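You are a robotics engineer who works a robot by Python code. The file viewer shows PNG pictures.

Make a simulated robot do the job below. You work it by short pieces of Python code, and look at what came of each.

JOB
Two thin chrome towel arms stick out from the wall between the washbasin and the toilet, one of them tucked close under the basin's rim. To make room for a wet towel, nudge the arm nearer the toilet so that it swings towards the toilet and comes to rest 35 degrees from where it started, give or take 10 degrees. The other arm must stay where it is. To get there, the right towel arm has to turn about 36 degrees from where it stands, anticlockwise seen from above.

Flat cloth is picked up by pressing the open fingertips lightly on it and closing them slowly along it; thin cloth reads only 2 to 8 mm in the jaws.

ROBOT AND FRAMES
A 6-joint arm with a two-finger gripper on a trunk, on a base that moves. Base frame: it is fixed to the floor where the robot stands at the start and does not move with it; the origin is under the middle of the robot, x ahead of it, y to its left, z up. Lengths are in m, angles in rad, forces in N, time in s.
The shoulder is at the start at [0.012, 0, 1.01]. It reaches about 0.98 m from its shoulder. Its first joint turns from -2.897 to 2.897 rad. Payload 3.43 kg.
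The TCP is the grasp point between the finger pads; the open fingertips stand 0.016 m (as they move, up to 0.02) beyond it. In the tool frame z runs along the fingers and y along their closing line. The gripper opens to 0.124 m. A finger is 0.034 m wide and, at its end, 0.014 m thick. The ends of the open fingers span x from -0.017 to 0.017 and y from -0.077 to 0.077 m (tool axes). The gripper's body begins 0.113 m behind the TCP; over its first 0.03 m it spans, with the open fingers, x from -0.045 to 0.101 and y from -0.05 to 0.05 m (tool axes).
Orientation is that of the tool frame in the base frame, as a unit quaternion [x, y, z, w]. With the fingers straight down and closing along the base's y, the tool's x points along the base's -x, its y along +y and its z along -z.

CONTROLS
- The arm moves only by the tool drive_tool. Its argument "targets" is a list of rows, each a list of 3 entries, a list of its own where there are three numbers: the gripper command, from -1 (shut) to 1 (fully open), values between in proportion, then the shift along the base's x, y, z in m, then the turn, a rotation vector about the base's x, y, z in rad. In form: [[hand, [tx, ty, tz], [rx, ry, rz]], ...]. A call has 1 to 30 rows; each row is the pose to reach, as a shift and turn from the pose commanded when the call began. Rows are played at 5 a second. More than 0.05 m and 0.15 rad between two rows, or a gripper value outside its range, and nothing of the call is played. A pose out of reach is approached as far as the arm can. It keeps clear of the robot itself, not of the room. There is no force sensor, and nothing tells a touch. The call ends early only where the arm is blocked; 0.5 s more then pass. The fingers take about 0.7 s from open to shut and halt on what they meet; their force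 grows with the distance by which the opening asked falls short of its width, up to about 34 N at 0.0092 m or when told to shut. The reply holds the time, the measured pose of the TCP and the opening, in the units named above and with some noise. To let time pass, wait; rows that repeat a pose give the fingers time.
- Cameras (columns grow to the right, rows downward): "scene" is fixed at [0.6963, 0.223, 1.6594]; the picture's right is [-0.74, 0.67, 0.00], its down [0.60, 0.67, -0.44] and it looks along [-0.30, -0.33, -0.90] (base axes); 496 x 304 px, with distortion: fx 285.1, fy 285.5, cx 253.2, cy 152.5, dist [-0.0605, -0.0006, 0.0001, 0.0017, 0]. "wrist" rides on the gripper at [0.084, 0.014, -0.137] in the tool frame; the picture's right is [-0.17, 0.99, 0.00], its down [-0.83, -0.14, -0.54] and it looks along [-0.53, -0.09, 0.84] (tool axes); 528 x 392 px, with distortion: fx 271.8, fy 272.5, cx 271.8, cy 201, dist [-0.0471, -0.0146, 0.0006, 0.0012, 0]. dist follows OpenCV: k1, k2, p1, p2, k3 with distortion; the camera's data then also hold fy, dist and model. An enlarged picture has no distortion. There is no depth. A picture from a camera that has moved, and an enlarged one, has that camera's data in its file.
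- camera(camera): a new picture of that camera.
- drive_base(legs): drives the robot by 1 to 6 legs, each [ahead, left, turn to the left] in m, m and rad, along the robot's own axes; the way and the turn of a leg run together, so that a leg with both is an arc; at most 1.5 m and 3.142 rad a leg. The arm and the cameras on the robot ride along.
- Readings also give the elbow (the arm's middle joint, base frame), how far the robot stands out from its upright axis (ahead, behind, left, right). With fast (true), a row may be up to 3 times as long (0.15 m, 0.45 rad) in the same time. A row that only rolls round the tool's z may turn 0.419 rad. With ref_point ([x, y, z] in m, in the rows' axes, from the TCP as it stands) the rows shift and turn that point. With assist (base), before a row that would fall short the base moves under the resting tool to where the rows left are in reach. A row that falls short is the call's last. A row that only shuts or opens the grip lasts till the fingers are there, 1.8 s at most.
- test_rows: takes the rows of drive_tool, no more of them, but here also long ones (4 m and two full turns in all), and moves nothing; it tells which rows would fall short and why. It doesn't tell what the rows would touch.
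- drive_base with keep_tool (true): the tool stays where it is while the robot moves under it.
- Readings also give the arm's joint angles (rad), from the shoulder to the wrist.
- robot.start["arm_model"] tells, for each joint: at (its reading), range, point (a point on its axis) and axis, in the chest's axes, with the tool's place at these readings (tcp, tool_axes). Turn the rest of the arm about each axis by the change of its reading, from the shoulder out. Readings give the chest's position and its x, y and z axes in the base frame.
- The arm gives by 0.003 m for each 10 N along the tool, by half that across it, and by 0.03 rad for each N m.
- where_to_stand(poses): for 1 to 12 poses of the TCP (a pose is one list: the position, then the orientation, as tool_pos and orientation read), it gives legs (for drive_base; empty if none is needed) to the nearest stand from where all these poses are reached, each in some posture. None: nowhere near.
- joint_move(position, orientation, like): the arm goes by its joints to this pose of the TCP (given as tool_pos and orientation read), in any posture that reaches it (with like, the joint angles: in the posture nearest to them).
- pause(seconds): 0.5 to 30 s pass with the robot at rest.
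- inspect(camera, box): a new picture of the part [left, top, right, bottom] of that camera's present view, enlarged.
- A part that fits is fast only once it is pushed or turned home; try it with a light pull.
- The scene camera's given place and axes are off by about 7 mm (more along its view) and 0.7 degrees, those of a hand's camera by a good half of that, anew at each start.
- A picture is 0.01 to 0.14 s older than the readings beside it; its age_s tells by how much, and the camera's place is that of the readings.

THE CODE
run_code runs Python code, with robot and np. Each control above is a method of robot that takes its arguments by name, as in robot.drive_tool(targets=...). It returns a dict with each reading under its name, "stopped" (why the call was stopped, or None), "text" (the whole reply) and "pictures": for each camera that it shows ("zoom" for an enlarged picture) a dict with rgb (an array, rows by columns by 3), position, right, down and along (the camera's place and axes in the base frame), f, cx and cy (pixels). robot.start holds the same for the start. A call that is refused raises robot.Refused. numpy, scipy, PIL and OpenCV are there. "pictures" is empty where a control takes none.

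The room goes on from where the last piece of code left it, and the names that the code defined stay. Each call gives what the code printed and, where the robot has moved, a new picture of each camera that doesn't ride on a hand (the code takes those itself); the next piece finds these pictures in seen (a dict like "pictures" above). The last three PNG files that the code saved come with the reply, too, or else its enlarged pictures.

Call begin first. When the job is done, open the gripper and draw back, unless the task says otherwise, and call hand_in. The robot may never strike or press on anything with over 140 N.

Request:
begin()

```text
The code runs in /workdir/runs/start0.
time_s: 0.0
tool_pos: [0.36, -0.2847, 1.1374]
orientation: [-0.001, 1.0, 0.001, -0.001]
gripper_width: 0.1239
joint angles: [0.689, 0.096, 0.0, 1.436, 0.0, 1.611, -0.688]
elbow: [0.0659, -0.0441, 1.3426]
robot x, y, heading: [-0.0078, -0.0029, 0.005]
stands out: [0.422, 0.319, 0.374, 0.375]
chest position: [-0.009, -0.0015, 1.0128]
chest axes: [[1.0, 0.0054, 0.0002], [-0.0054, 1.0, 0.0015], [-0.0002, -0.0015, 1.0]]
at 0 s; pictures: scene
```

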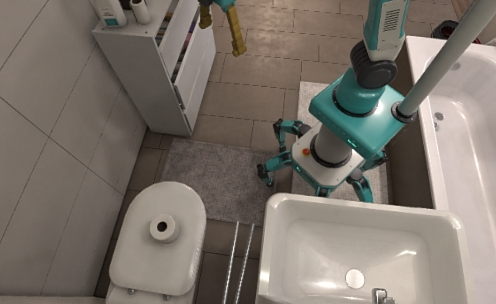

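```python
import json
from PIL import Image
print({k:v for k,v in robot.start.items() if k not in('pictures',)})
p=robot.start['pictures']['scene']
print({k:v for k,v in p.items() if k!='rgb'})
Image.fromarray(p['rgb']).resize((1488,912),Image.LANCZOS).save('s0.png')
z=robot.inspect(camera='scene',box=[180,200,320,304])
print(z['text'])
Image.fromarray(z['pictures']['zoom']['rgb']).save('z0.png')
print({k:v for k,v in z['pictures']['zoom'].items() if k!='rgb'})
w=robot.camera(camera='wrist')
print({k:v for k,v in w['pictures']['wrist'].items() if k!='rgb'})
Image.fromarray(w['pictures']['wrist']['rgb']).resize((1056,784),Image.LANCZOS).save('w0.png')
```

```text
{'stopped': None, 'text': 'time_s: 0.0\ntool_pos: [0.36, -0.2847, 1.1374]\norientation: [-0.001, 1.0, 0.001, -0.001]\ngripper_width: 0.1239\njoint angles: [0.689, 0.096, 0.0, 1.436, 0.0, 1.611, -0.688]\nelbow: [0.0659, -0.0441, 1.3426]\nrobot x, y, heading: [-0.0078, -0.0029, 0.005]\nstands out: [0.422, 0.319, 0.374, 0.375]\nchest position: [-0.009, -0.0015, 1.0128]\nchest axes: [[1.0, 0.0054, 0.0002], [-0.0054, 1.0, 0.0015], [-0.0002, -0.0015, 1.0]]', 'time_s': 0.0, 'tool_pos': [0.36, -0.2847, 1.1374], 'orientation': [-0.001, 1.0, 0.001, -0.001], 'gripper_width': 0.1239, 'joint angles': [0.689, 0.096, 0.0, 1.436, 0.0, 1.611, -0.688], 'elbow': [0.0659, -0.0441, 1.3426], 'robot x, y, heading': [-0.0078, -0.0029, 0.005], 'stands out': [0.422, 0.319, 0.374, 0.375], 'chest position': [-0.009, -0.0015, 1.0128], 'chest axes': [[1.0, 0.0054, 0.0002], [-0.0054, 1.0, 0.0015], [-0.0002, -0.0015, 1.0]], 'arm_model': {'at': [0.68888, 0.09529, 0.0, 1.4371, -0.00035, 1.61076, -0.68836], 'range': [[-2.86234, 2.86234], [-1.46608, 2.05949], [0.0, 0.0], [0.03491, 2.56563], [-2.86234, 2.86234], [-2.00713, 2.00713], [-3.00197, 3.00197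]], 'point': [[0.02, 0.0012, -0.1696], [0.0201, 0.0015, -0.0021], [0.0275, -0.0045, 0.099], [0.0742, -0.0425, 0.3312], [0.1672, -0.1191, 0.374], [0.3674, -0.2839, 0.3842], [0.3673, -0.284, 0.3142]], 'axis': [[-0.0002, -0.0015, -1.0], [0.6357, 0.7719, -0.0013], [0.0, 0.0, 0.0], [0.6357, 0.7719, -0.0013], [0.7714, -0.6352, 0.0393], [0.6357, 0.7719, -0.0016], [-0.0016, -0.0008, -1.0]], 'slides': [False, False, False, False, False, False, False], 'tcp': [0.367, -0.2841, 0.1242], 'tool_axes': [[-1.0, 0.0006, 0.0016], [0.0006, 1.0, -0.0008], [-0.0016, -0.0008, -1.0]]}}
{'position': array([0.6963, 0.223 , 1.6594]), 'right': array([-0.7413,  0.6712,  0.    ]), 'down': array([ 0.6026,  0.6656, -0.4404]), 'along': array([-0.2956, -0.3265, -0.8978]), 'f': 285.1, 'cx': 253.2, 'cy': 152.5, 'fy': 285.5, 'dist': array([-0.0605, -0.0006,  0.0001,  0.0017,  0.    ]), 'model': 'radial', 'age_s': 0.1}
2.84 times; it has an f, cx and cy of its own
{'position': array([0.6963, 0.223 , 1.6594]), 'right': array([-0.7413,  0.6712,  0.    ]), 'down': array([ 0.6026,  0.6656, -0.4404]), 'along': array([-0.2956, -0.3265, -0.8978]), 'f': 811.1, 'cx': 258.0, 'cy': -135.3, 'age_s': 0.1}
{'position': array([ 0.2769, -0.2719,  1.2753]), 'right': array([0.1602, 0.9871, 0.0022]), 'down': array([ 0.8324, -0.1363,  0.5371]), 'along': array([ 0.5305, -0.0842, -0.8435]), 'f': 271.8, 'cx': 271.8, 'cy': 201.0, 'fy': 272.5, 'dist': array([-0.0471, -0.0146,  0.0006,  0.0012,  0.    ]), 'model': 'radial', 'age_s': 0.09}
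at 0 s; pictures: s0.png, z0.png, w0.png
```

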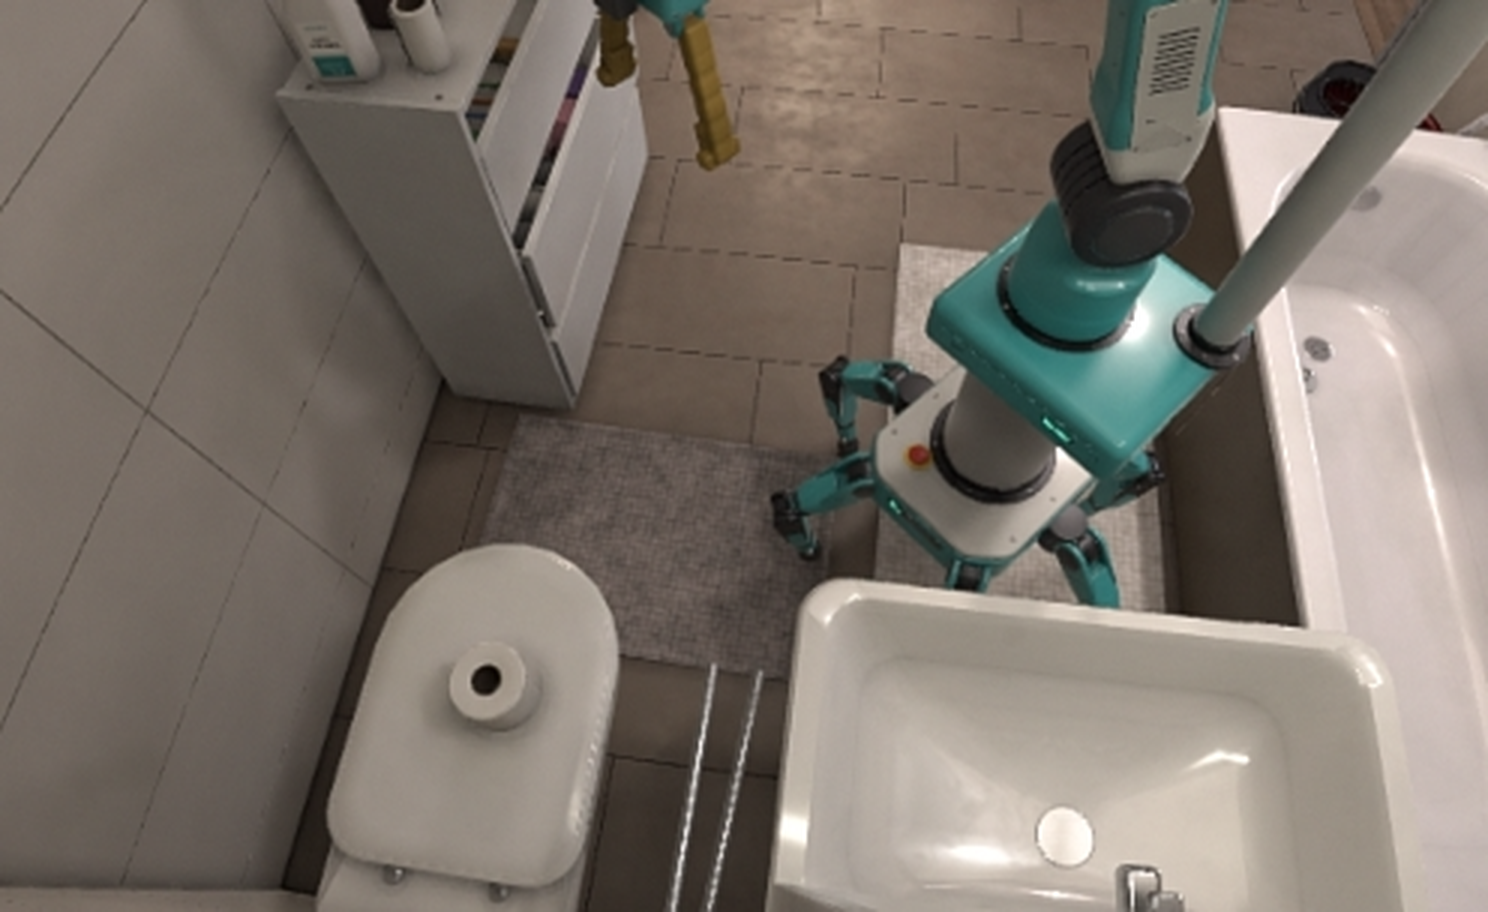

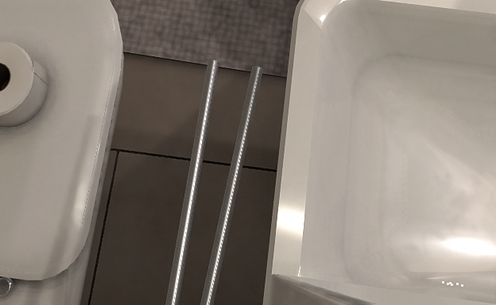

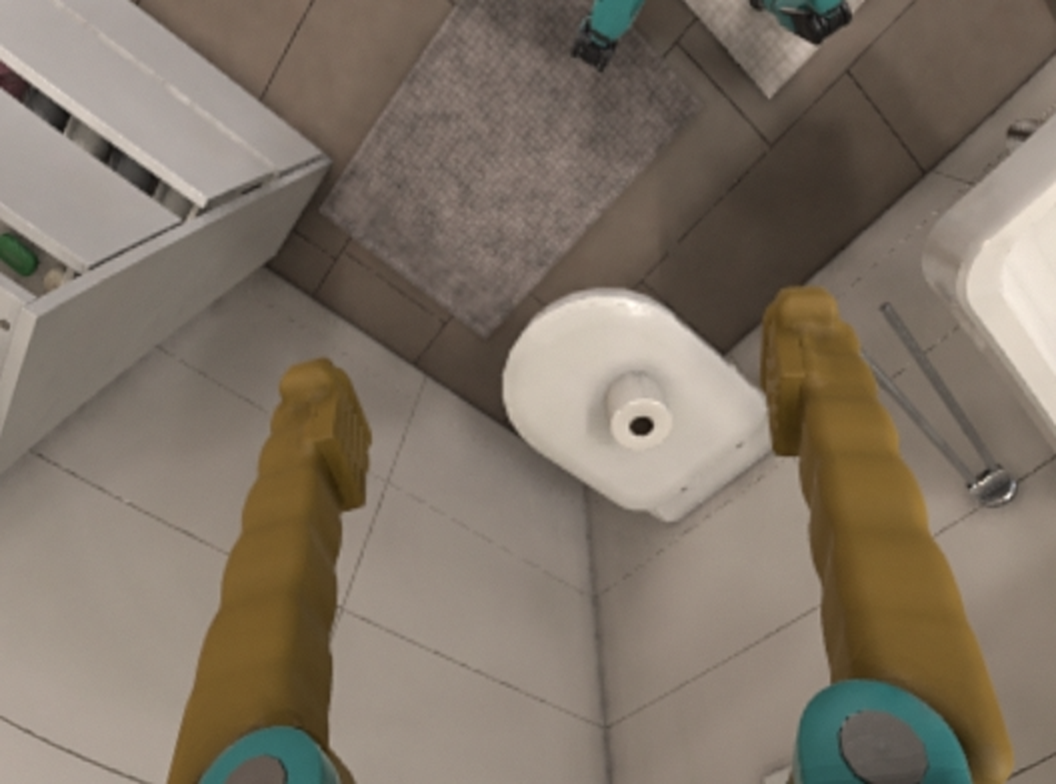

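```python
import cv2
from scipy.spatial.transform import Rotation as R
def ray(p,u,v):
    if 'dist' in p and p.get('dist') is not None:
        K=np.array([[p['f'],0,p['cx']],[0,p.get('fy',p['f']),p['cy']],[0,0,1]])
        x,y=cv2.undistortPoints(np.array([[[u,v]]],float),K,np.array(p['dist'],float))[0,0]
    else:
        x=(u-p['cx'])/p['f'];y=(v-p['cy'])/p['f']
    d=x*np.array(p['right'])+y*np.array(p['down'])+np.array(p['along'])
    return np.array(p['position']),d/np.linalg.norm(d)
def tri(rays):
    A=np.zeros((3,3));b=np.zeros(3)
    for o,d in rays:
        M=np.eye(3)-np.outer(d,d);A+=M;b+=M@o
    X=np.linalg.solve(A,b)
    return X,[float(np.linalg.norm((np.eye(3)-np.outer(d,d))@(X-o))) for o,d in rays]
def atz(r,z):
    o,d=r;return o+d*(z-o[2])/d[2]
def proj(p,X):
    X=np.array(X,float)-p['position']
    c=np.array([X@p['right'],X@p['down'],X@p['along']])
    if 'dist' in p and p.get('dist') is not None:
        K=np.array([[p['f'],0,p['cx']],[0,p.get('fy',p['f']),p['cy']],[0,0,1]])
        return cv2.projectPoints(c[None],np.zeros(3),np.zeros(3),K,np.array(p['dist'],float))[0].ravel()
    return np.array([p['cx']+p['f']*c[0]/c[2],p['cy']+p['f']*c[1]/c[2]])
Z0=z['pictures']['zoom'];W0=w['pictures']['wrist'];S0=p
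X,e=tri([ray(Z0,258.5,67),ray(W0,443,153)]);print(X,e)
for uv in [(214,61),(258.5,67),(173,304),(207,304)]:
    print(atz(ray(Z0,*uv),X[2]))
print('mount',atz(ray(W0,496,243),X[2]))
X2,e=tri([ray(S0,162,227),ray(W0,320.5,212.5)]);print('roll',X2,e)
for uv in [(810/3,590/3),(775/3,900/3),(1380/3,640/3)]:
    print('basin',atz(ray(S0,*uv),0.85))
```

```text
[0.56201039 0.07176815 0.7177455 ] [0.002527893954806662, 0.0025278939548066975]
[0.59359485 0.03378085 0.7177455 ]
[0.56008553 0.07340689 0.7177455 ]
[0.78617868 0.19288287 0.7177455 ]
[0.76042807 0.21619841 0.7177455 ]
mount [0.86877466 0.27667866 0.7177455 ]
roll [ 0.81388216 -0.19022148  0.53008009] [0.00360743780828038, 0.003607437808280238]
basin [0.49022151 0.06899238 0.85      ]
basin [0.70185107 0.24817961 0.85      ]
basin [0.1115393  0.48654896 0.85      ]
at 0 s; pictures: none, as the robot has not moved
```

```python
state={'pos':np.array(robot.start['tool_pos']),'rot':R.from_quat(robot.start['orientation']),'g':1.0}
def Rdown(yaw_deg):
    return R.from_euler('z',yaw_deg,degrees=True)*R.from_quat([0,1,0,0])
def rows_to(pos,rot=None,g=None,step=0.03,astep=0.1,hold=0):
    rot=state['rot'] if rot is None else rot
    g=state['g'] if g is None else g
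    d=np.array(pos)-state['pos'];rv=(rot*state['rot'].inv()).as_rotvec()
    n=int(max(1,np.ceil(np.linalg.norm(d)/step),np.ceil(np.linalg.norm(rv)/astep)))
    rows=[[g,(d*i/n).tolist(),(rv*i/n).tolist()] for i in range(1,n+1)]
    return rows+[rows[-1]]*hold,rot,g
def go(pos,rot=None,g=None,step=0.03,astep=0.1,hold=0):
    rows,rot,g=rows_to(pos,rot,g,step,astep,hold)
    r=robot.drive_tool(targets=rows)
    state.update(pos=np.array(pos,float),rot=rot,g=g)
    if r['stopped']:
        print('STOPPED',r['stopped']);state.update(pos=np.array(r['tool_pos']),rot=R.from_quat(r['orientation']))
    print(r['tool_pos'],r['orientation'],r['gripper_width'],r['joint angles'],r['elbow'])
    return r
def shot(name,cam='wrist',s=2):
    p=robot.camera(camera=cam)['pictures'][cam]
    h,w_=p['rgb'].shape[:2]
    Image.fromarray(p['rgb']).resize((w_*s,h*s),Image.LANCZOS).save(name+'.png')
    return p
def zoom(name,box,cam='wrist',s=2):
    p=robot.inspect(camera=cam,box=[int(b) for b in box])['pictures']['zoom']
    h,w_=p['rgb'].shape[:2]
    if name: Image.fromarray(p['rgb']).resize((w_*s,h*s),Image.LANCZOS).save(name+'.png')
    return p
rows,_,_=rows_to([0.55,-0.06,1.05],Rdown(41))
print(robot.test_rows(targets=rows)['text'])
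r=go([0.55,-0.06,1.05],Rdown(41))
W1=shot('w1')
```

```text
every row is in reach
[0.5529, -0.0599, 1.0478] [-0.354, 0.935, -0.003, 0.0] 0.1239 [0.112, 0.372, 0.0, 1.306, -0.003, 1.463, -0.827] [0.1715, -0.0172, 1.312]
at 3 s; pictures: scene, w1.png
```

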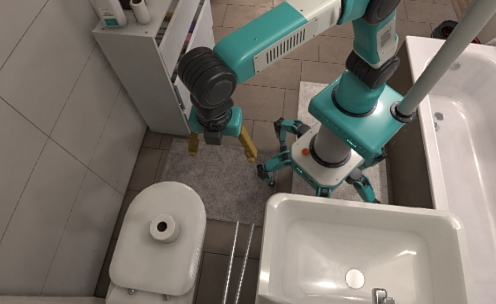

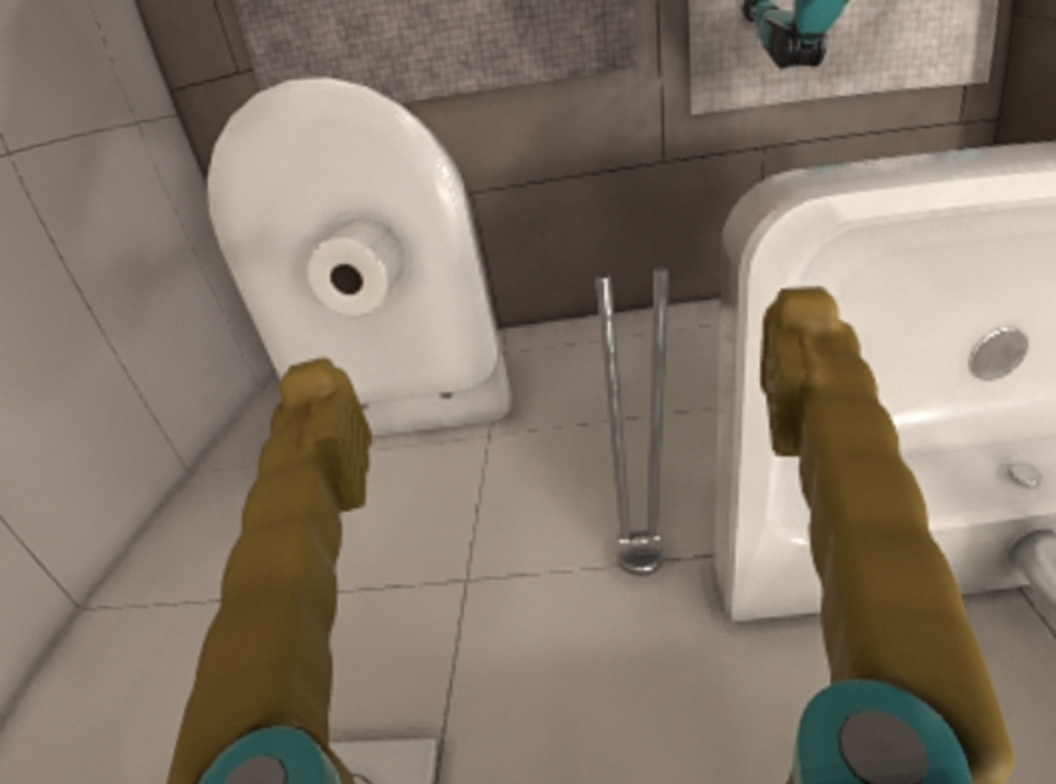

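```python
A1=zoom('a1',[270,115,360,183])
B1=zoom('b1',[285,245,355,297])
r=go([0.66,-0.08,0.92],Rdown(41))
W2=shot('w2')
```

```text
[0.6547, -0.0857, 0.9187] [-0.351, 0.936, -0.002, 0.002] 0.1239 [0.127, 0.819, 0.0, 0.942, -0.003, 1.375, -0.838] [0.2758, -0.037, 1.2122]
at 5 s; pictures: scene, a1.png, b1.png, w2.png
```

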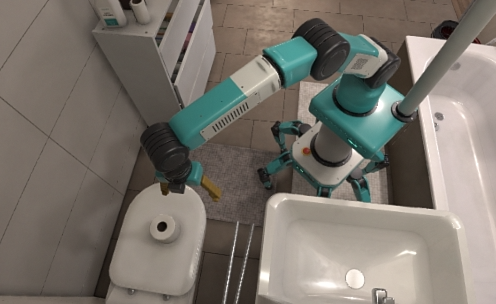

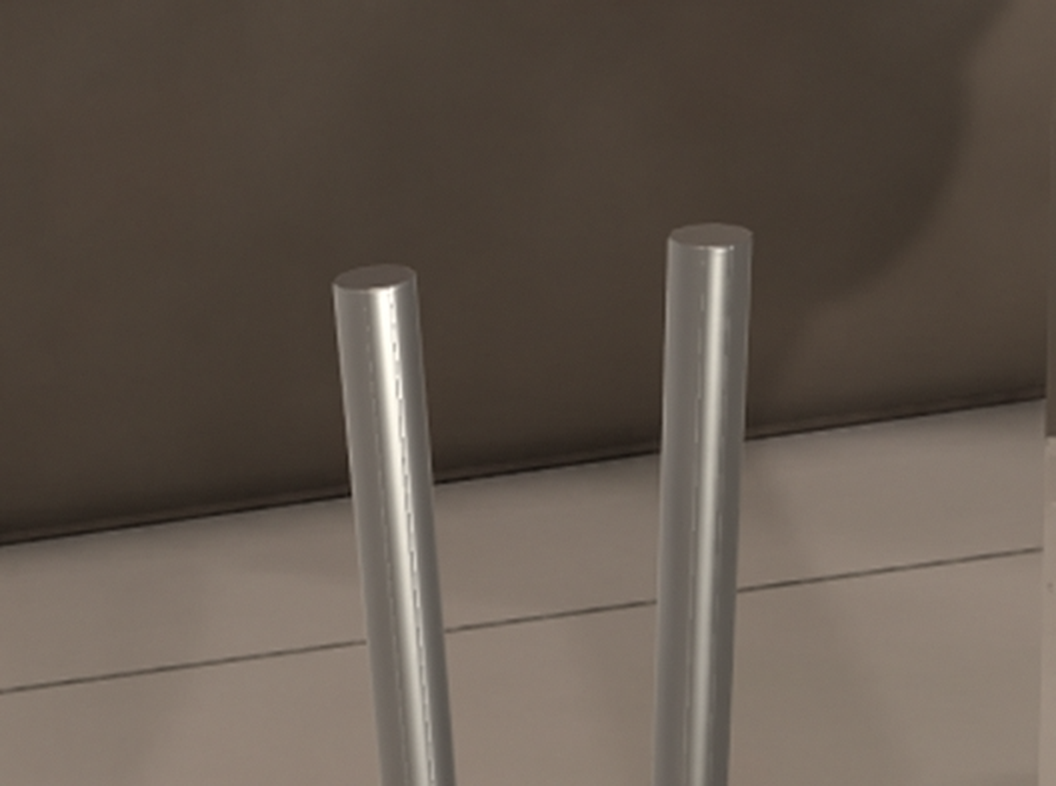

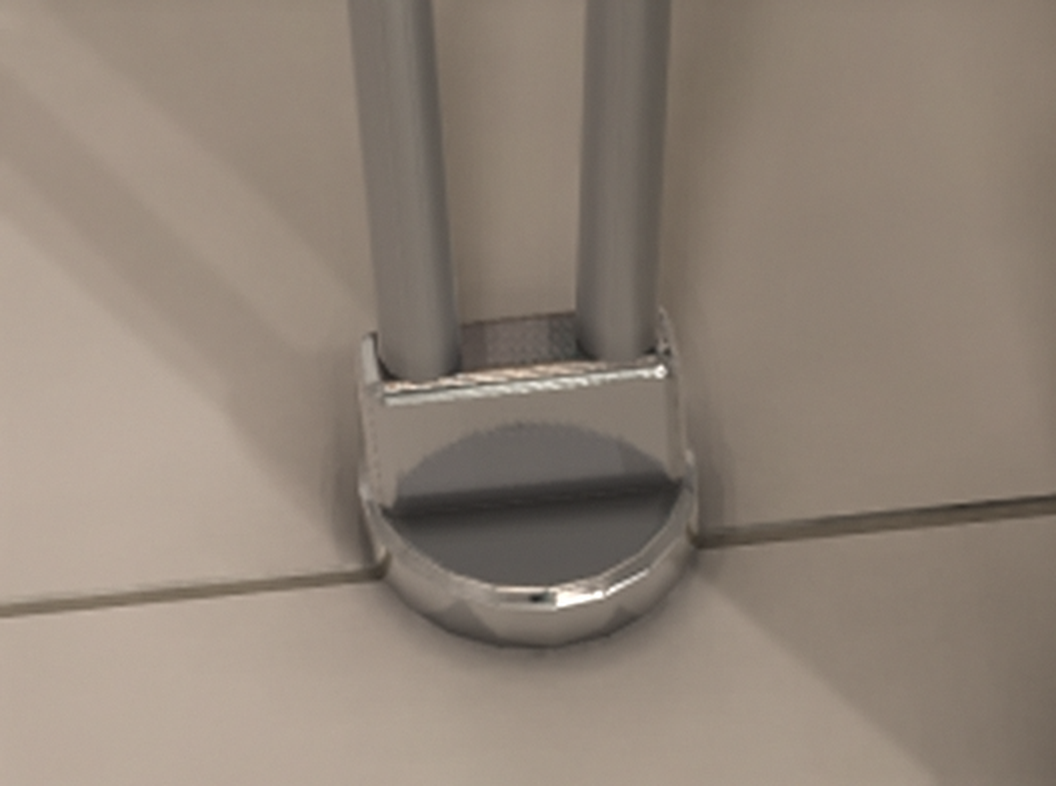

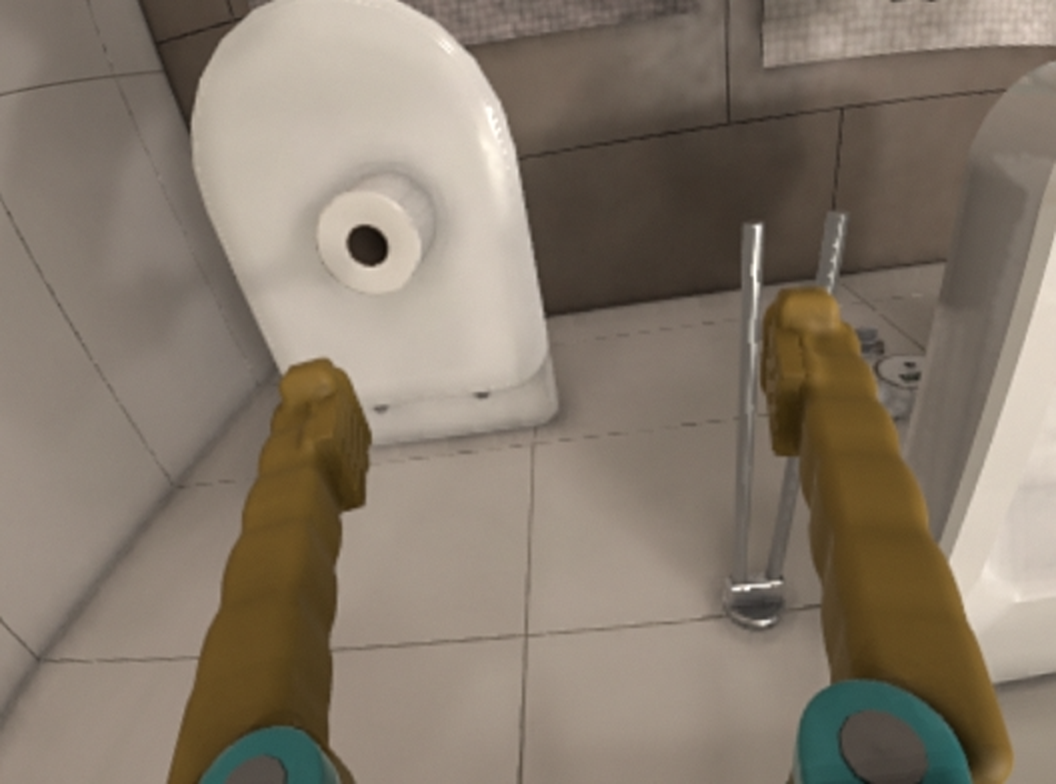

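```python
A2=zoom('a2',[355,85,445,153])
B2=zoom('b2',[343,272,413,324])
Zs=zoom('zs',[205,205,285,254],cam='scene')
```

```text
at 5 s; pictures: a2.png, b2.png, zs.png
```

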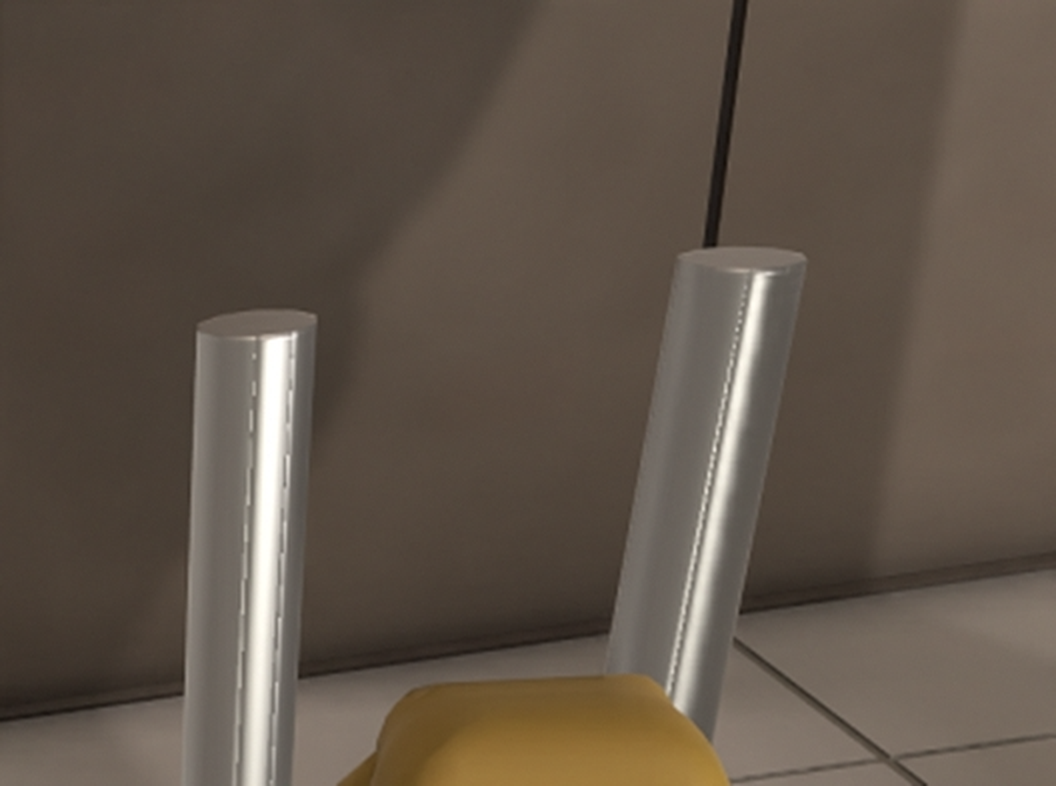

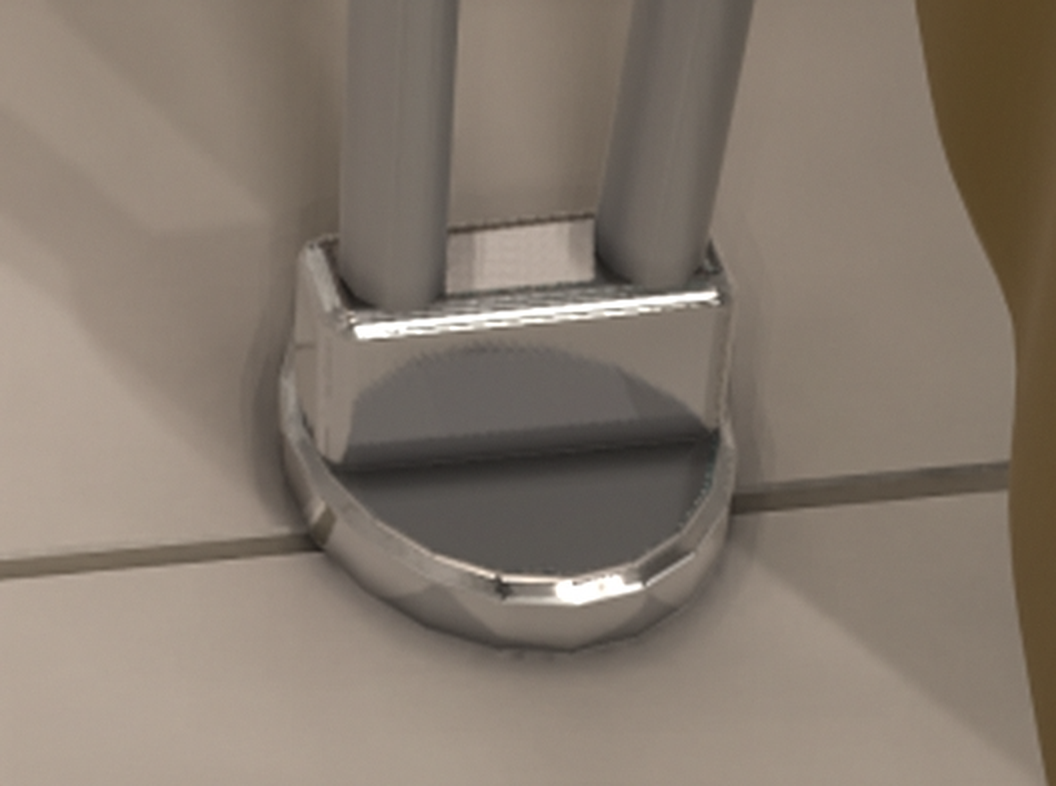

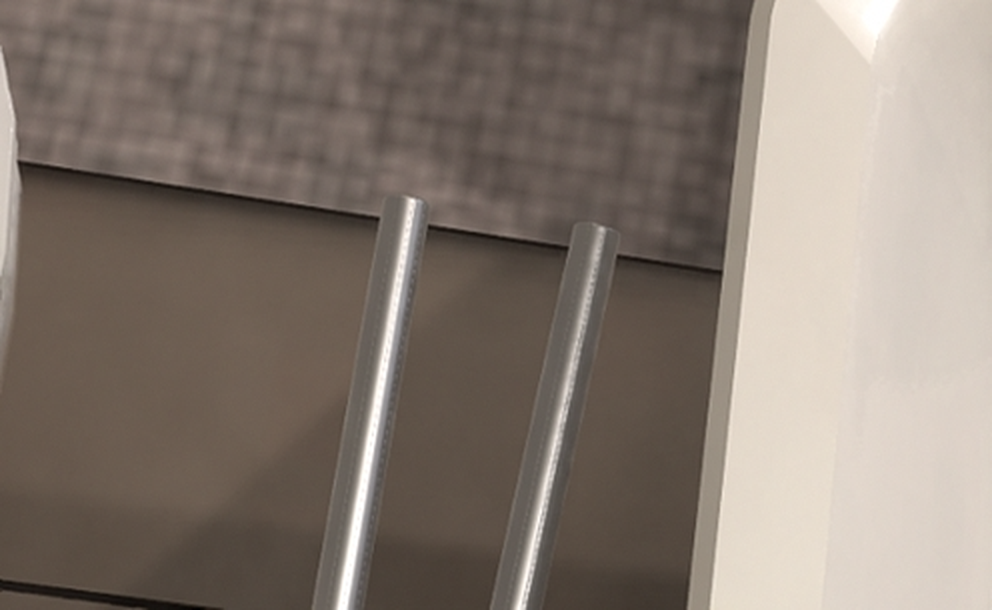

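```python
def r2(p,u,v): return ray(p,(u+.5)/2-.5,(v+.5)/2-.5)
T,e=tri([r2(A1,375,278),r2(A2,257,324)]);print('T',T,e)
O,e=tri([r2(A1,710,237),r2(A2,742,260)]);print('O',O,e)
print(tri([r2(A1,375,278),r2(A2,257,324),r2(Zs,406,202)]))
print(tri([r2(A1,710,237),r2(A2,742,260),r2(Zs,597,229)]))
PT,e=tri([r2(B1,419,352),r2(B2,392,275)]);print('PT',PT,e)
PO,e=tri([r2(B1,616,337),r2(B2,650,254)]);print('PO',PO,e)
for a,b in((T,PT),(O,PO)):
    d=a-b;print(np.linalg.norm(d),np.degrees(np.arctan2(d[1],d[0])))
print('gap',np.linalg.norm(T-O),'dia',83/2/A1['f']*((T-A1['position'])@A1['along']))
# basin
print(tri([r2(W1,998,352),ray(S0,1064/3,836/3)]))
for zz in (0.8,0.83,0.86):
    n=np.array([np.sin(np.radians(41)),-np.cos(np.radians(41)),0])
    print(zz,[(round((atz(r_,zz)-T)@n,4)) for r_ in (r2(Zs,720,272),r2(Zs,690,600),r2(W1,722,300),r2(W1,716,550),r2(W1,738,300),r2(W1,732,600),r2(W2,1040,200),r2(W2,950,520))])
```

```text
T [0.59141532 0.02290083 0.72499729] [0.0031333104726676718, 0.0031333104726674298]
O [0.55921559 0.06189968 0.72577608] [0.0030900478412978654, 0.0030900478412978103]
(array([0.59359008, 0.02986028, 0.70777292]), [0.004036623530615275, 0.003994469311218921, 0.0013718616604042892])
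(array([0.56006829, 0.07025214, 0.70927665]), [0.004035403717625545, 0.004159573319198757, 0.0013608320803638575])
PT [0.82834817 0.22180872 0.73949238] [0.0010174588817865344, 0.0010174588817862343]
PO [0.80824623 0.24429531 0.74083297] [0.001271502340683087, 0.0012715023406830069]
0.30969602609590574 -139.986149396467
0.3090487587824617 -143.7801151873401
gap 0.050580031150053384 dia 0.012627043581031765
(array([0.44368349, 0.41008142, 0.71099258]), [0.0005980367004097466, 0.0005980367004097965])
0.8 [np.float64(-0.0906), np.float64(-0.0915), np.float64(-0.0825), np.float64(-0.0809), np.float64(-0.0945), np.float64(-0.0998), np.float64(-0.1121), np.float64(-0.1154)]
0.83 [np.float64(-0.0903), np.float64(-0.0912), np.float64(-0.0743), np.float64(-0.0728), np.float64(-0.0853), np.float64(-0.0902), np.float64(-0.086), np.float64(-0.0889)]
0.86 [np.float64(-0.09), np.float64(-0.0909), np.float64(-0.0661), np.float64(-0.0647), np.float64(-0.0762), np.float64(-0.0807), np.float64(-0.0599), np.float64(-0.0624)]
at 5 s; pictures: none, as the robot has not moved
```

```python
for i in range(4):
    r=robot.pause(seconds=0.5)
    c=robot.camera(camera='wrist')['pictures']['wrist']
    print(r['tool_pos'],r['orientation'],r['robot x, y, heading'],r['chest position'],c['position'],c['along'])
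for q in (W1,A1,B1,W2,A2,B2): print(q['position'],q['along'],q['right'])
```

```text
[0.6646, -0.0766, 0.92] [-0.35, 0.937, -0.001, 0.0] [-0.0059, 0.005, 0.007] [-0.0074, 0.0039, 1.011] [ 0.5912 -0.1198  1.0561] [ 0.4632  0.2801 -0.8408]
[0.662, -0.0783, 0.9184] [-0.353, 0.936, 0.001, 0.0] [-0.0057, -0.0014, 0.005] [-0.0069, -0.0001, 1.0107] [ 0.5913 -0.1242  1.057 ] [ 0.4591  0.2835 -0.8419]
[0.6617, -0.0863, 0.9182] [-0.349, 0.937, -0.001, -0.001] [0.0006, -0.0055, 0.005] [-0.0041, -0.0065, 1.0106] [ 0.591  -0.1279  1.056 ] [ 0.4591  0.2814 -0.8426]
[0.6528, -0.0736, 0.9191] [-0.351, 0.936, 0.001, -0.002] [-0.0097, 0.0018, 0.002] [-0.013, 0.0017, 1.01] [ 0.5817 -0.1174  1.0567] [ 0.4581  0.2821 -0.843 ]
[ 0.4809 -0.1033  1.1842] [ 0.4597  0.2797 -0.8429] [-0.5278  0.8493 -0.0059]
[ 0.4809 -0.1033  1.1842] [ 0.4597  0.2797 -0.8429] [-0.5278  0.8493 -0.0059]
[ 0.4809 -0.1033  1.1842] [ 0.4597  0.2797 -0.8429] [-0.5278  0.8493 -0.0059]
[ 0.5819 -0.131   1.0549] [ 0.4661  0.2808 -0.839 ] [-0.5234  0.8521 -0.0056]
[ 0.5819 -0.131   1.0549] [ 0.4661  0.2808 -0.839 ] [-0.5234  0.8521 -0.0056]
[ 0.5819 -0.131   1.0549] [ 0.4661  0.2808 -0.839 ] [-0.5234  0.8521 -0.0056]
at 7 s; pictures: scene
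```

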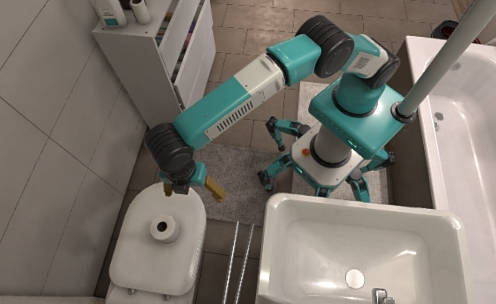

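```python
def gray(p): return cv2.cvtColor(p['rgb'],cv2.COLOR_RGB2GRAY).astype(np.float32)
tpl=gray(A2)[140:200,85:175]
log=[]
for i in range(12):
    r=robot.pause(seconds=0.5)
    c=zoom(None,[355,85,445,153])
    m=cv2.matchTemplate(gray(c),tpl,cv2.TM_CCOEFF_NORMED);_,mx,_,loc=cv2.minMaxLoc(m)
    obs=np.array([128.3+loc[0]-85,161.8+loc[1]-140])
    print(r['time_s'],r['tool_pos'],r['robot x, y, heading'],'obs',obs,'pred',proj(c,T).round(1),round(mx,2))
    log.append((c,obs))
```

```text
7.5 [0.6602, -0.0759, 0.9184] [-0.0118, 0.0048, 0.005] obs [ 89.3 158.8] pred [107.3 125.3] 0.99
8.1 [0.6613, -0.0867, 0.9175] [-0.0054, -0.0022, 0.007] obs [136.3 149.8] pred [148.5 141.5] 0.98
8.6 [0.6555, -0.0797, 0.9169] [-0.0103, 0.002, 0.005] obs [106.3 171.8] pred [ 97.2 155.9] 0.99
9.1 [0.668, -0.0797, 0.9159] [-0.0049, -0.0063, 0.018] obs [153.3 181.8] pred [144.4 114.6] 0.98
9.6 [0.6516, -0.0808, 0.9218] [-0.0136, -0.0071, 0.012] obs [ 73.3 206.8] pred [ 89.2 170.9] 0.98
10.1 [0.6646, -0.0716, 0.9156] [-0.0112, 0.005, 0.004] obs [ 85.3 133.8] pred [ 94.9 122.4] 0.99
10.6 [0.6656, -0.0771, 0.9187] [-0.0071, 0.0037, 0.004] obs [119.3 133.8] pred [133.6 106.8] 0.98
11.1 [0.6471, -0.0854, 0.9174] [-0.0146, -0.009, 0.01] obs [ 88.3 220.8] pred [ 90.8 216.5] 0.99
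11.6 [0.6648, -0.0777, 0.9183] [-0.0059, -0.0003, 0.002] obs [111.3 140.8] pred [121.5 115.2] 0.99
12.1 [0.6638, -0.08, 0.9167] [-0.0043, 0.0004, 0.009] obs [115.3 136.8] pred [124.3 131.8] 0.99
12.7 [0.663, -0.0796, 0.9189] [-0.0083, 0.0001, 0.003] obs [110.3 153.8] pred [132.2 121.3] 0.99
13.2 [0.6568, -0.0786, 0.9184] [-0.0099, -0.0034, 0.014] obs [100.3 162.8] pred [105. 160.] 0.99
at 13 s; pictures: scene, 044_zoom.png, 046_zoom.png, 048_zoom.png
```

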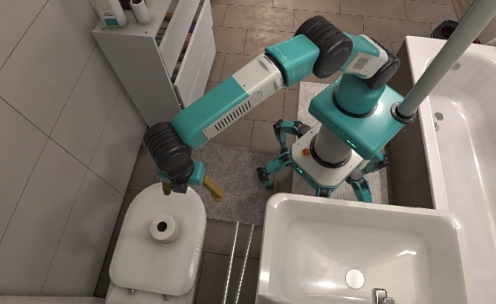

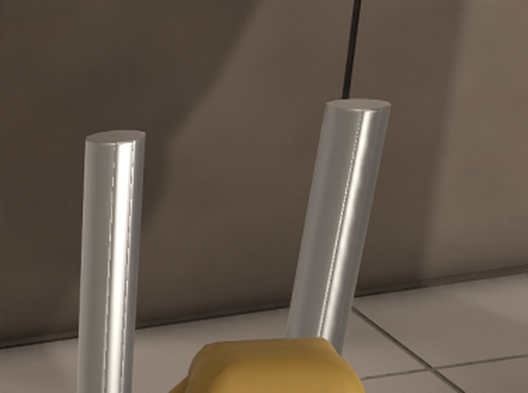

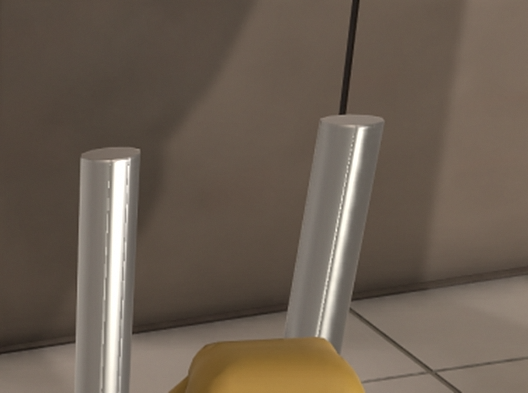

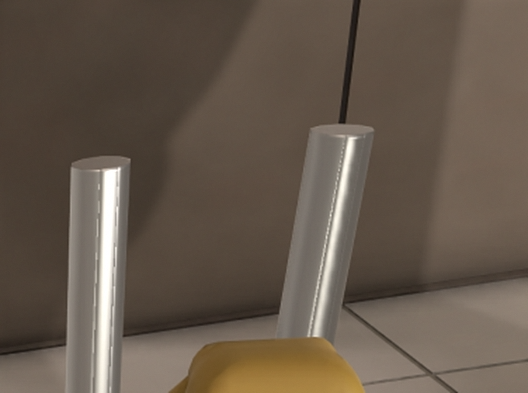

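```python
u=np.array([np.cos(np.radians(220)),np.sin(np.radians(220)),0]) # along bar, outward
n=np.array([-u[1],u[0],0]) # toward the toilet
print(u,n)
T0=np.array([0.592,0.027,0.72])
P=T0+0.02*n+0.02*u+[0,0,0.11]
r=go(P,Rdown(40),g=0.2,hold=3)
W3=shot('w3')
zs=zoom('zs3',[170,130,290,250],cam='scene')
print(proj(W3,T),proj(W3,O))
```

```text
[-0.76604444 -0.64278761  0.        ] [ 0.64278761 -0.76604444  0.        ]
[0.5888, 0.001, 0.8271] [-0.345, 0.939, 0.0, 0.0] 0.074 [0.0, 0.641, 0.0, 1.492, 0.0, 1.009, -0.695] [0.2438, -0.0029, 1.2599]
[291.01875552 150.78617377] [345.58818225 143.41898716]
at 15 s; pictures: scene, w3.png, zs3.png
```

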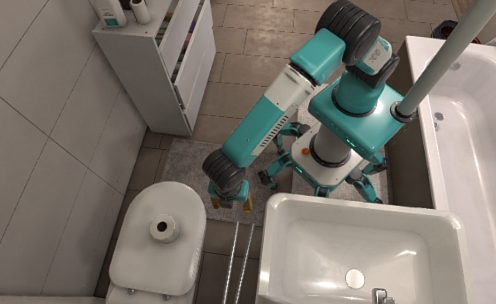

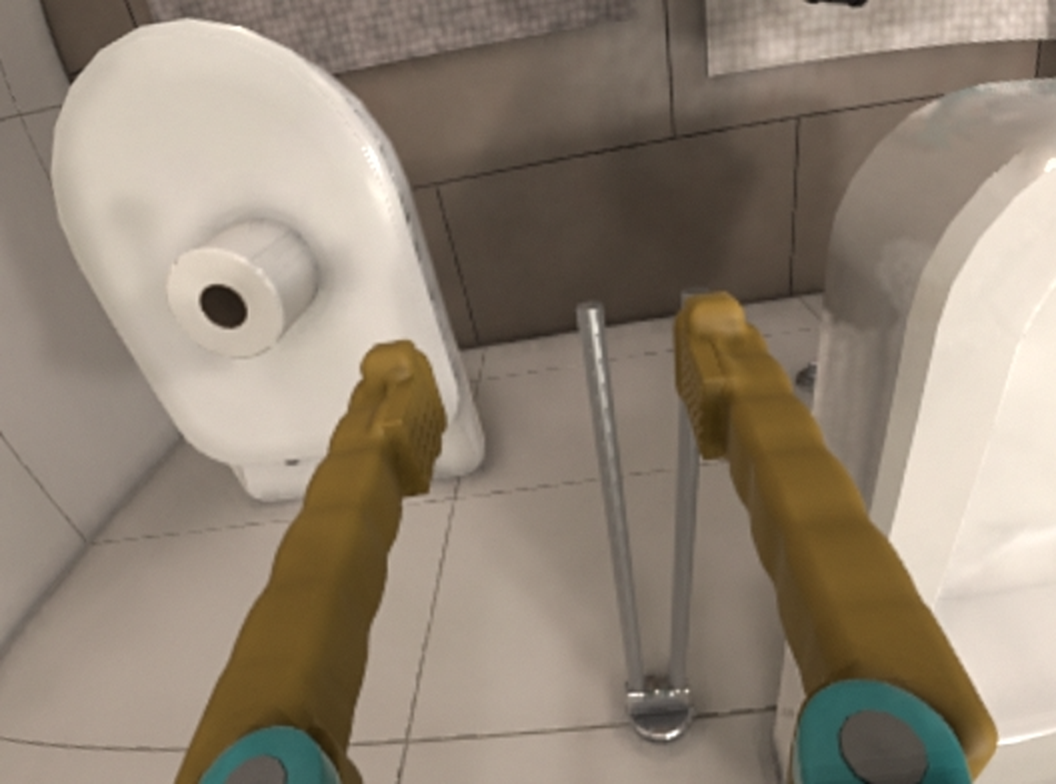

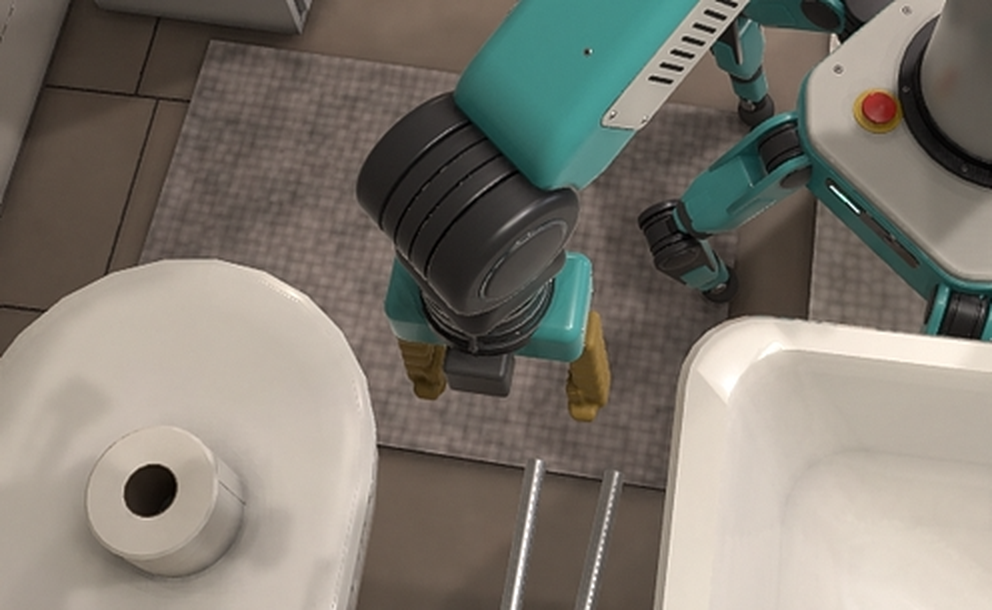

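```python
P=T0+0.02*n-0.025*u+[0,0,0.10]
r=go(P,hold=2)
def series(box,N=10):
    out=[]
    for i in range(N):
        r=robot.pause(seconds=0.5)
        c=zoom(None,box);c['r']=r;out.append(c)
    return out
pt=(proj(robot.camera(camera='wrist')['pictures']['wrist'],(T+O)/2));print(pt)
box=[pt[0]-70,pt[1]-50,pt[0]+70,pt[1]+54]
S4=series(box,12)
Image.fromarray(S4[0]['rgb']).resize((1056,784),Image.LANCZOS).save('a4.png')
print(S4[0]['rgb'].shape)
```

```text
[0.6251, 0.0286, 0.817] [-0.344, 0.939, 0.0, 0.001] 0.074 [-0.042, 0.757, 0.0, 1.319, 0.0, 1.063, -0.651] [0.2745, 0.0082, 1.2288]
[317.25801087  97.6442396 ]
(393, 528, 3)
at 23 s; pictures: scene, a4.png
```

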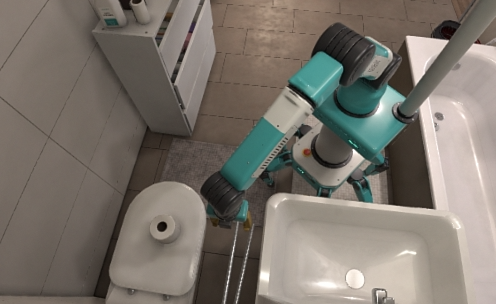

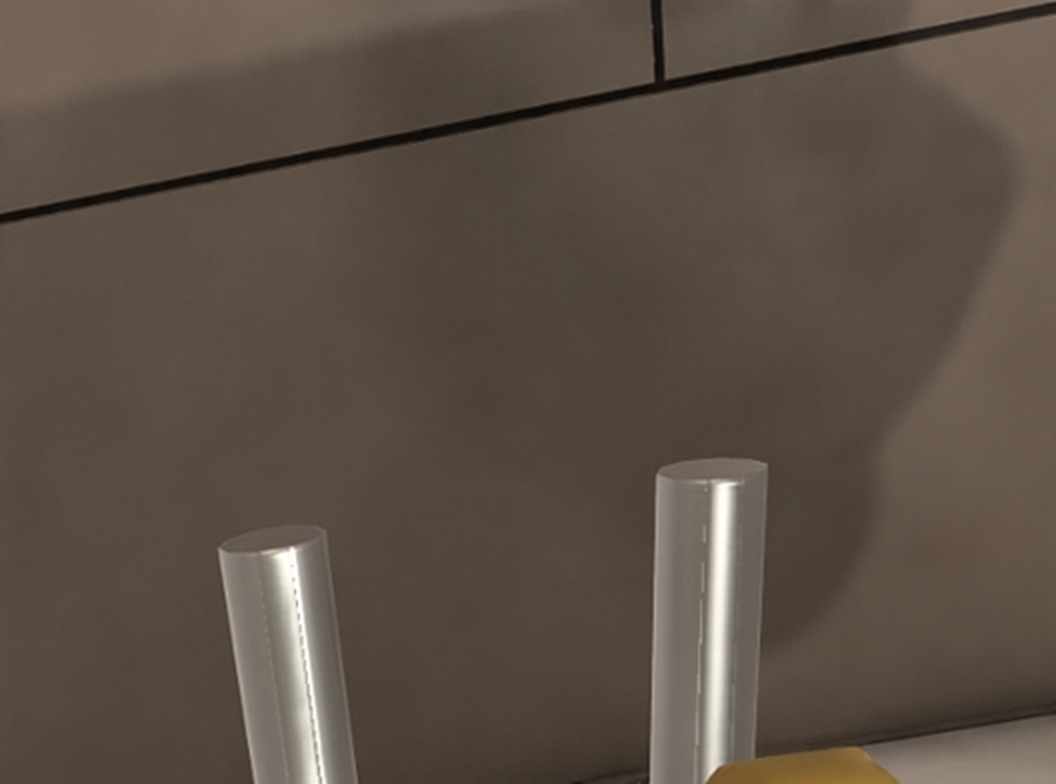

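```python
def track(ref,uv,imgs,hw=(34,22)):
    x,y=int(round(uv[0])),int(round(uv[1]))
    t=gray(ref)[y-hw[1]:y+hw[1],x-hw[0]:x+hw[0]]
    out=[]
    for c in imgs:
        g=gray(c);m=cv2.matchTemplate(g,t,cv2.TM_CCOEFF_NORMED)
        # limit the search to the neighbourhood
        mask=np.full(m.shape,-1.0,np.float32);R_=80
        y0,x0=y-hw[1],x-hw[0]
        mask[max(0,y0-R_):y0+R_,max(0,x0-R_):x0+R_]=m[max(0,y0-R_):y0+R_,max(0,x0-R_):x0+R_]
        _,mx,_,loc=cv2.minMaxLoc(mask)
        if mx>0.85: out.append((c,np.array([uv[0]+loc[0]-x0,uv[1]+loc[1]-y0])))
    return out
h=lambda a,b:((a+.5)/2-.5,(b+.5)/2-.5)
L2=[c for c,_ in log]+[A2]
oT2=track(A2,h(257,324),L2);oO2=track(A2,h(742,260),L2)
oT4=track(S4[0],h(273,540),S4);oO4=track(S4[0],h(712,471),S4)
print(len(oT2),len(oO2),len(oT4),len(oO4))
Tn,e=tri([ray(c,*o) for c,o in oT2+oT4]);print(Tn,np.round(e,4))
On,e=tri([ray(c,*o) for c,o in oO2+oO4]);print(On,np.round(e,4))
print(np.linalg.norm(Tn-On))
pp=np.array([c['r']['tool_pos'] for c in S4]);print('cmd',state['pos'],'mean',pp.mean(0),'lat',((pp-state['pos'])@n).round(4),'lon',((pp-state['pos'])@u).round(4))
print('lat T per picture',[round((atz(ray(c,*o),Tn[2])-Tn)@n,4) for c,o in oT4])
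```

```text
13 13 12 12
[0.59556526 0.02969599 0.71341408] [0.0036 0.0027 0.0033 0.0108 0.0043 0.0022 0.0017 0.0027 0.0011 0.0033
 0.0038 0.0034 0.0069 0.0009 0.0017 0.0025 0.0028 0.0037 0.002  0.0013
 0.0056 0.0029 0.0033 0.0025 0.001 ]
[0.56223167 0.06973127 0.71455091] [0.0035 0.0025 0.0034 0.0103 0.0038 0.0021 0.0015 0.003  0.0012 0.0032
 0.004  0.0033 0.0068 0.0005 0.0015 0.0023 0.0029 0.0039 0.0021 0.0015
 0.0052 0.0025 0.0033 0.0025 0.0013]
0.05210800762953916
cmd [0.62400686 0.0277488  0.82      ] mean [0.62314167 0.03071667 0.81879167] lat [-0.0058 -0.0051 -0.004  -0.0016 -0.0002 -0.0022 -0.0012 -0.0053 -0.0014
  0.0078 -0.01   -0.005 ] lon [ 0.0039 -0.0052  0.002  -0.0021  0.0018 -0.0031  0.0038 -0.0072 -0.0022
  0.0031 -0.0036 -0.0063]
lat T per picture [np.float64(0.0007), np.float64(-0.0013), np.float64(0.0025), np.float64(-0.0002), np.float64(0.0028), np.float64(-0.0012), np.float64(-0.0009), np.float64(-0.0053), np.float64(0.0018), np.float64(-0.0012), np.float64(-0.0008), np.float64(0.0008)]
at 23 s; pictures: none, as the robot has not moved
```

```python
r=robot.pause(seconds=0.5)
F=zoom(None,[160,125,400,265])
Rt=R.from_quat(r['orientation']);tp=np.array(r['tool_pos'])
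img=cv2.resize(F['rgb'],None,fx=2,fy=2,interpolation=cv2.INTER_CUBIC).copy()
wd=r['gripper_width']/2
for s in (1,-1):
  for zz,col in ((0.018,(255,0,0)),(0.0,(0,255,0))):
    pts=[proj(F,tp+Rt.apply([x,s*y,zz]))*2+.5 for x,y in((0.017,wd),(0.017,wd+0.014),(-0.017,wd+0.014),(-0.017,wd))]
    cv2.polylines(img,[np.int32(pts)],True,col,1)
Image.fromarray(img).save('f.png')
print(Rt.inv().apply(F['position']-tp))
for q,uv in ((B1,(419,352)),(B2,(392,275)),(B1,(616,337)),(B2,(650,254))):
    print(atz(r2(q,*uv),0.714))
print(atz(r2(W3,634,688),0.714),atz(r2(W3,677,684),0.714))
print('scene dirs')
for a,b in (((214,61),(173,304)),((258.5,67),(207,304))):
    d=atz(ray(Z0,*a),0.714)-atz(ray(Z0,*b),0.714);print(np.degrees(np.arctan2(d[1],d[0]))%360)
```

```text
[ 0.08308674  0.01260312 -0.13870867]
[0.8496322  0.24095138 0.714     ]
[0.84687442 0.24954323 0.714     ]
[0.82973356 0.2660571  0.714     ]
[0.82589156 0.27526964 0.714     ]
[0.8605444 0.2502963 0.714    ] [0.83762125 0.27810155 0.714     ]
scene dirs
219.56161798157493
215.47887309077535
at 23 s; pictures: scene, f.png
```

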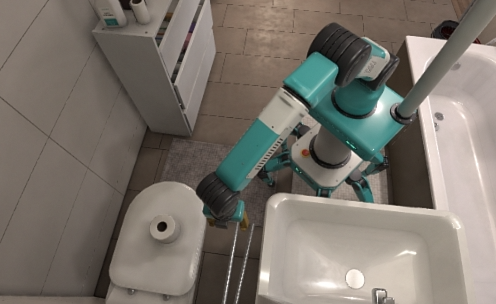

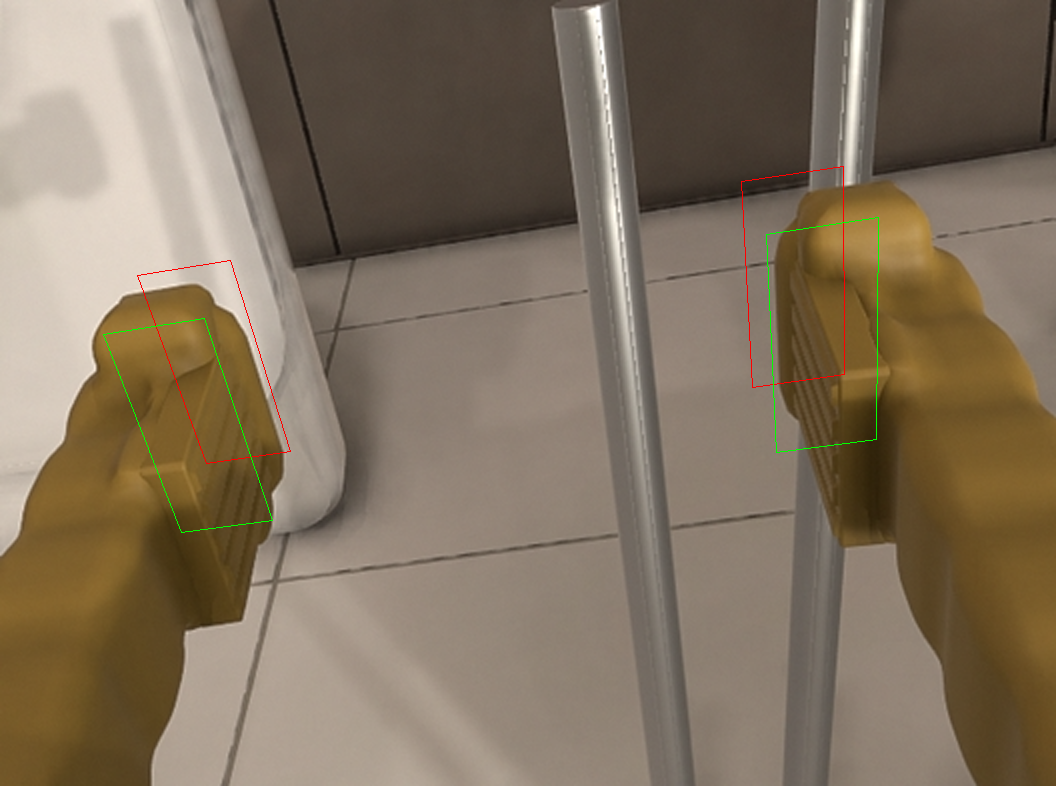

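```python
Tn[2]=On[2]=0.714
PV=np.array([0.853,0.246,0.714])
d=Tn-PV;Lb=np.linalg.norm(d);a0=np.degrees(np.arctan2(d[1],d[0]))%360;print(Lb,a0)
def tcp_at(ang,rad,off,z):
    uu=np.array([np.cos(np.radians(ang)),np.sin(np.radians(ang)),0]);nn=np.array([-uu[1],uu[0],0])
    P=PV+rad*uu+off*nn;P[2]=z;return P
RAD=Lb-0.028;OFF=0.028
r=go(tcp_at(a0,RAD,OFF,0.758),Rdown(a0-180),step=0.015,hold=2)
S5=series([230,70,420,250],10)
Image.fromarray(S5[0]['rgb']).resize((1056,784),Image.LANCZOS).save('a5.png')
Image.fromarray(np.vstack([np.hstack([c['rgb'] for c in S5[i:i+3]]) for i in (1,4,7)])).save('a5m.png')
pp=np.array([c['r']['tool_pos'] for c in S5]);print('cmd',state['pos'],'mean',pp.mean(0),'lat',((pp-state['pos'])@n).round(4))
print([proj(c,Tn).round(0) for c in S5[:2]],S5[0]['rgb'].shape)
```

```text
0.33624406601474255 220.03793465929164
[0.6343, 0.0276, 0.7575] [-0.343, 0.939, -0.003, 0.001] 0.074 [-0.042, 0.876, 0.0, 1.286, -0.003, 0.977, -0.646] [0.2968, 0.0131, 1.1997]
cmd [0.63501483 0.02627092 0.758     ] mean [0.63448 0.0273  0.75693] lat [-0.0048 -0.0027  0.0047 -0.0047  0.0007 -0.0038  0.0032 -0.0045 -0.0026
  0.0034]
[array([202., 107.]), array([213., 109.])] (393, 528, 3)
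at 31 s; pictures: scene, a5.png, a5m.png
```

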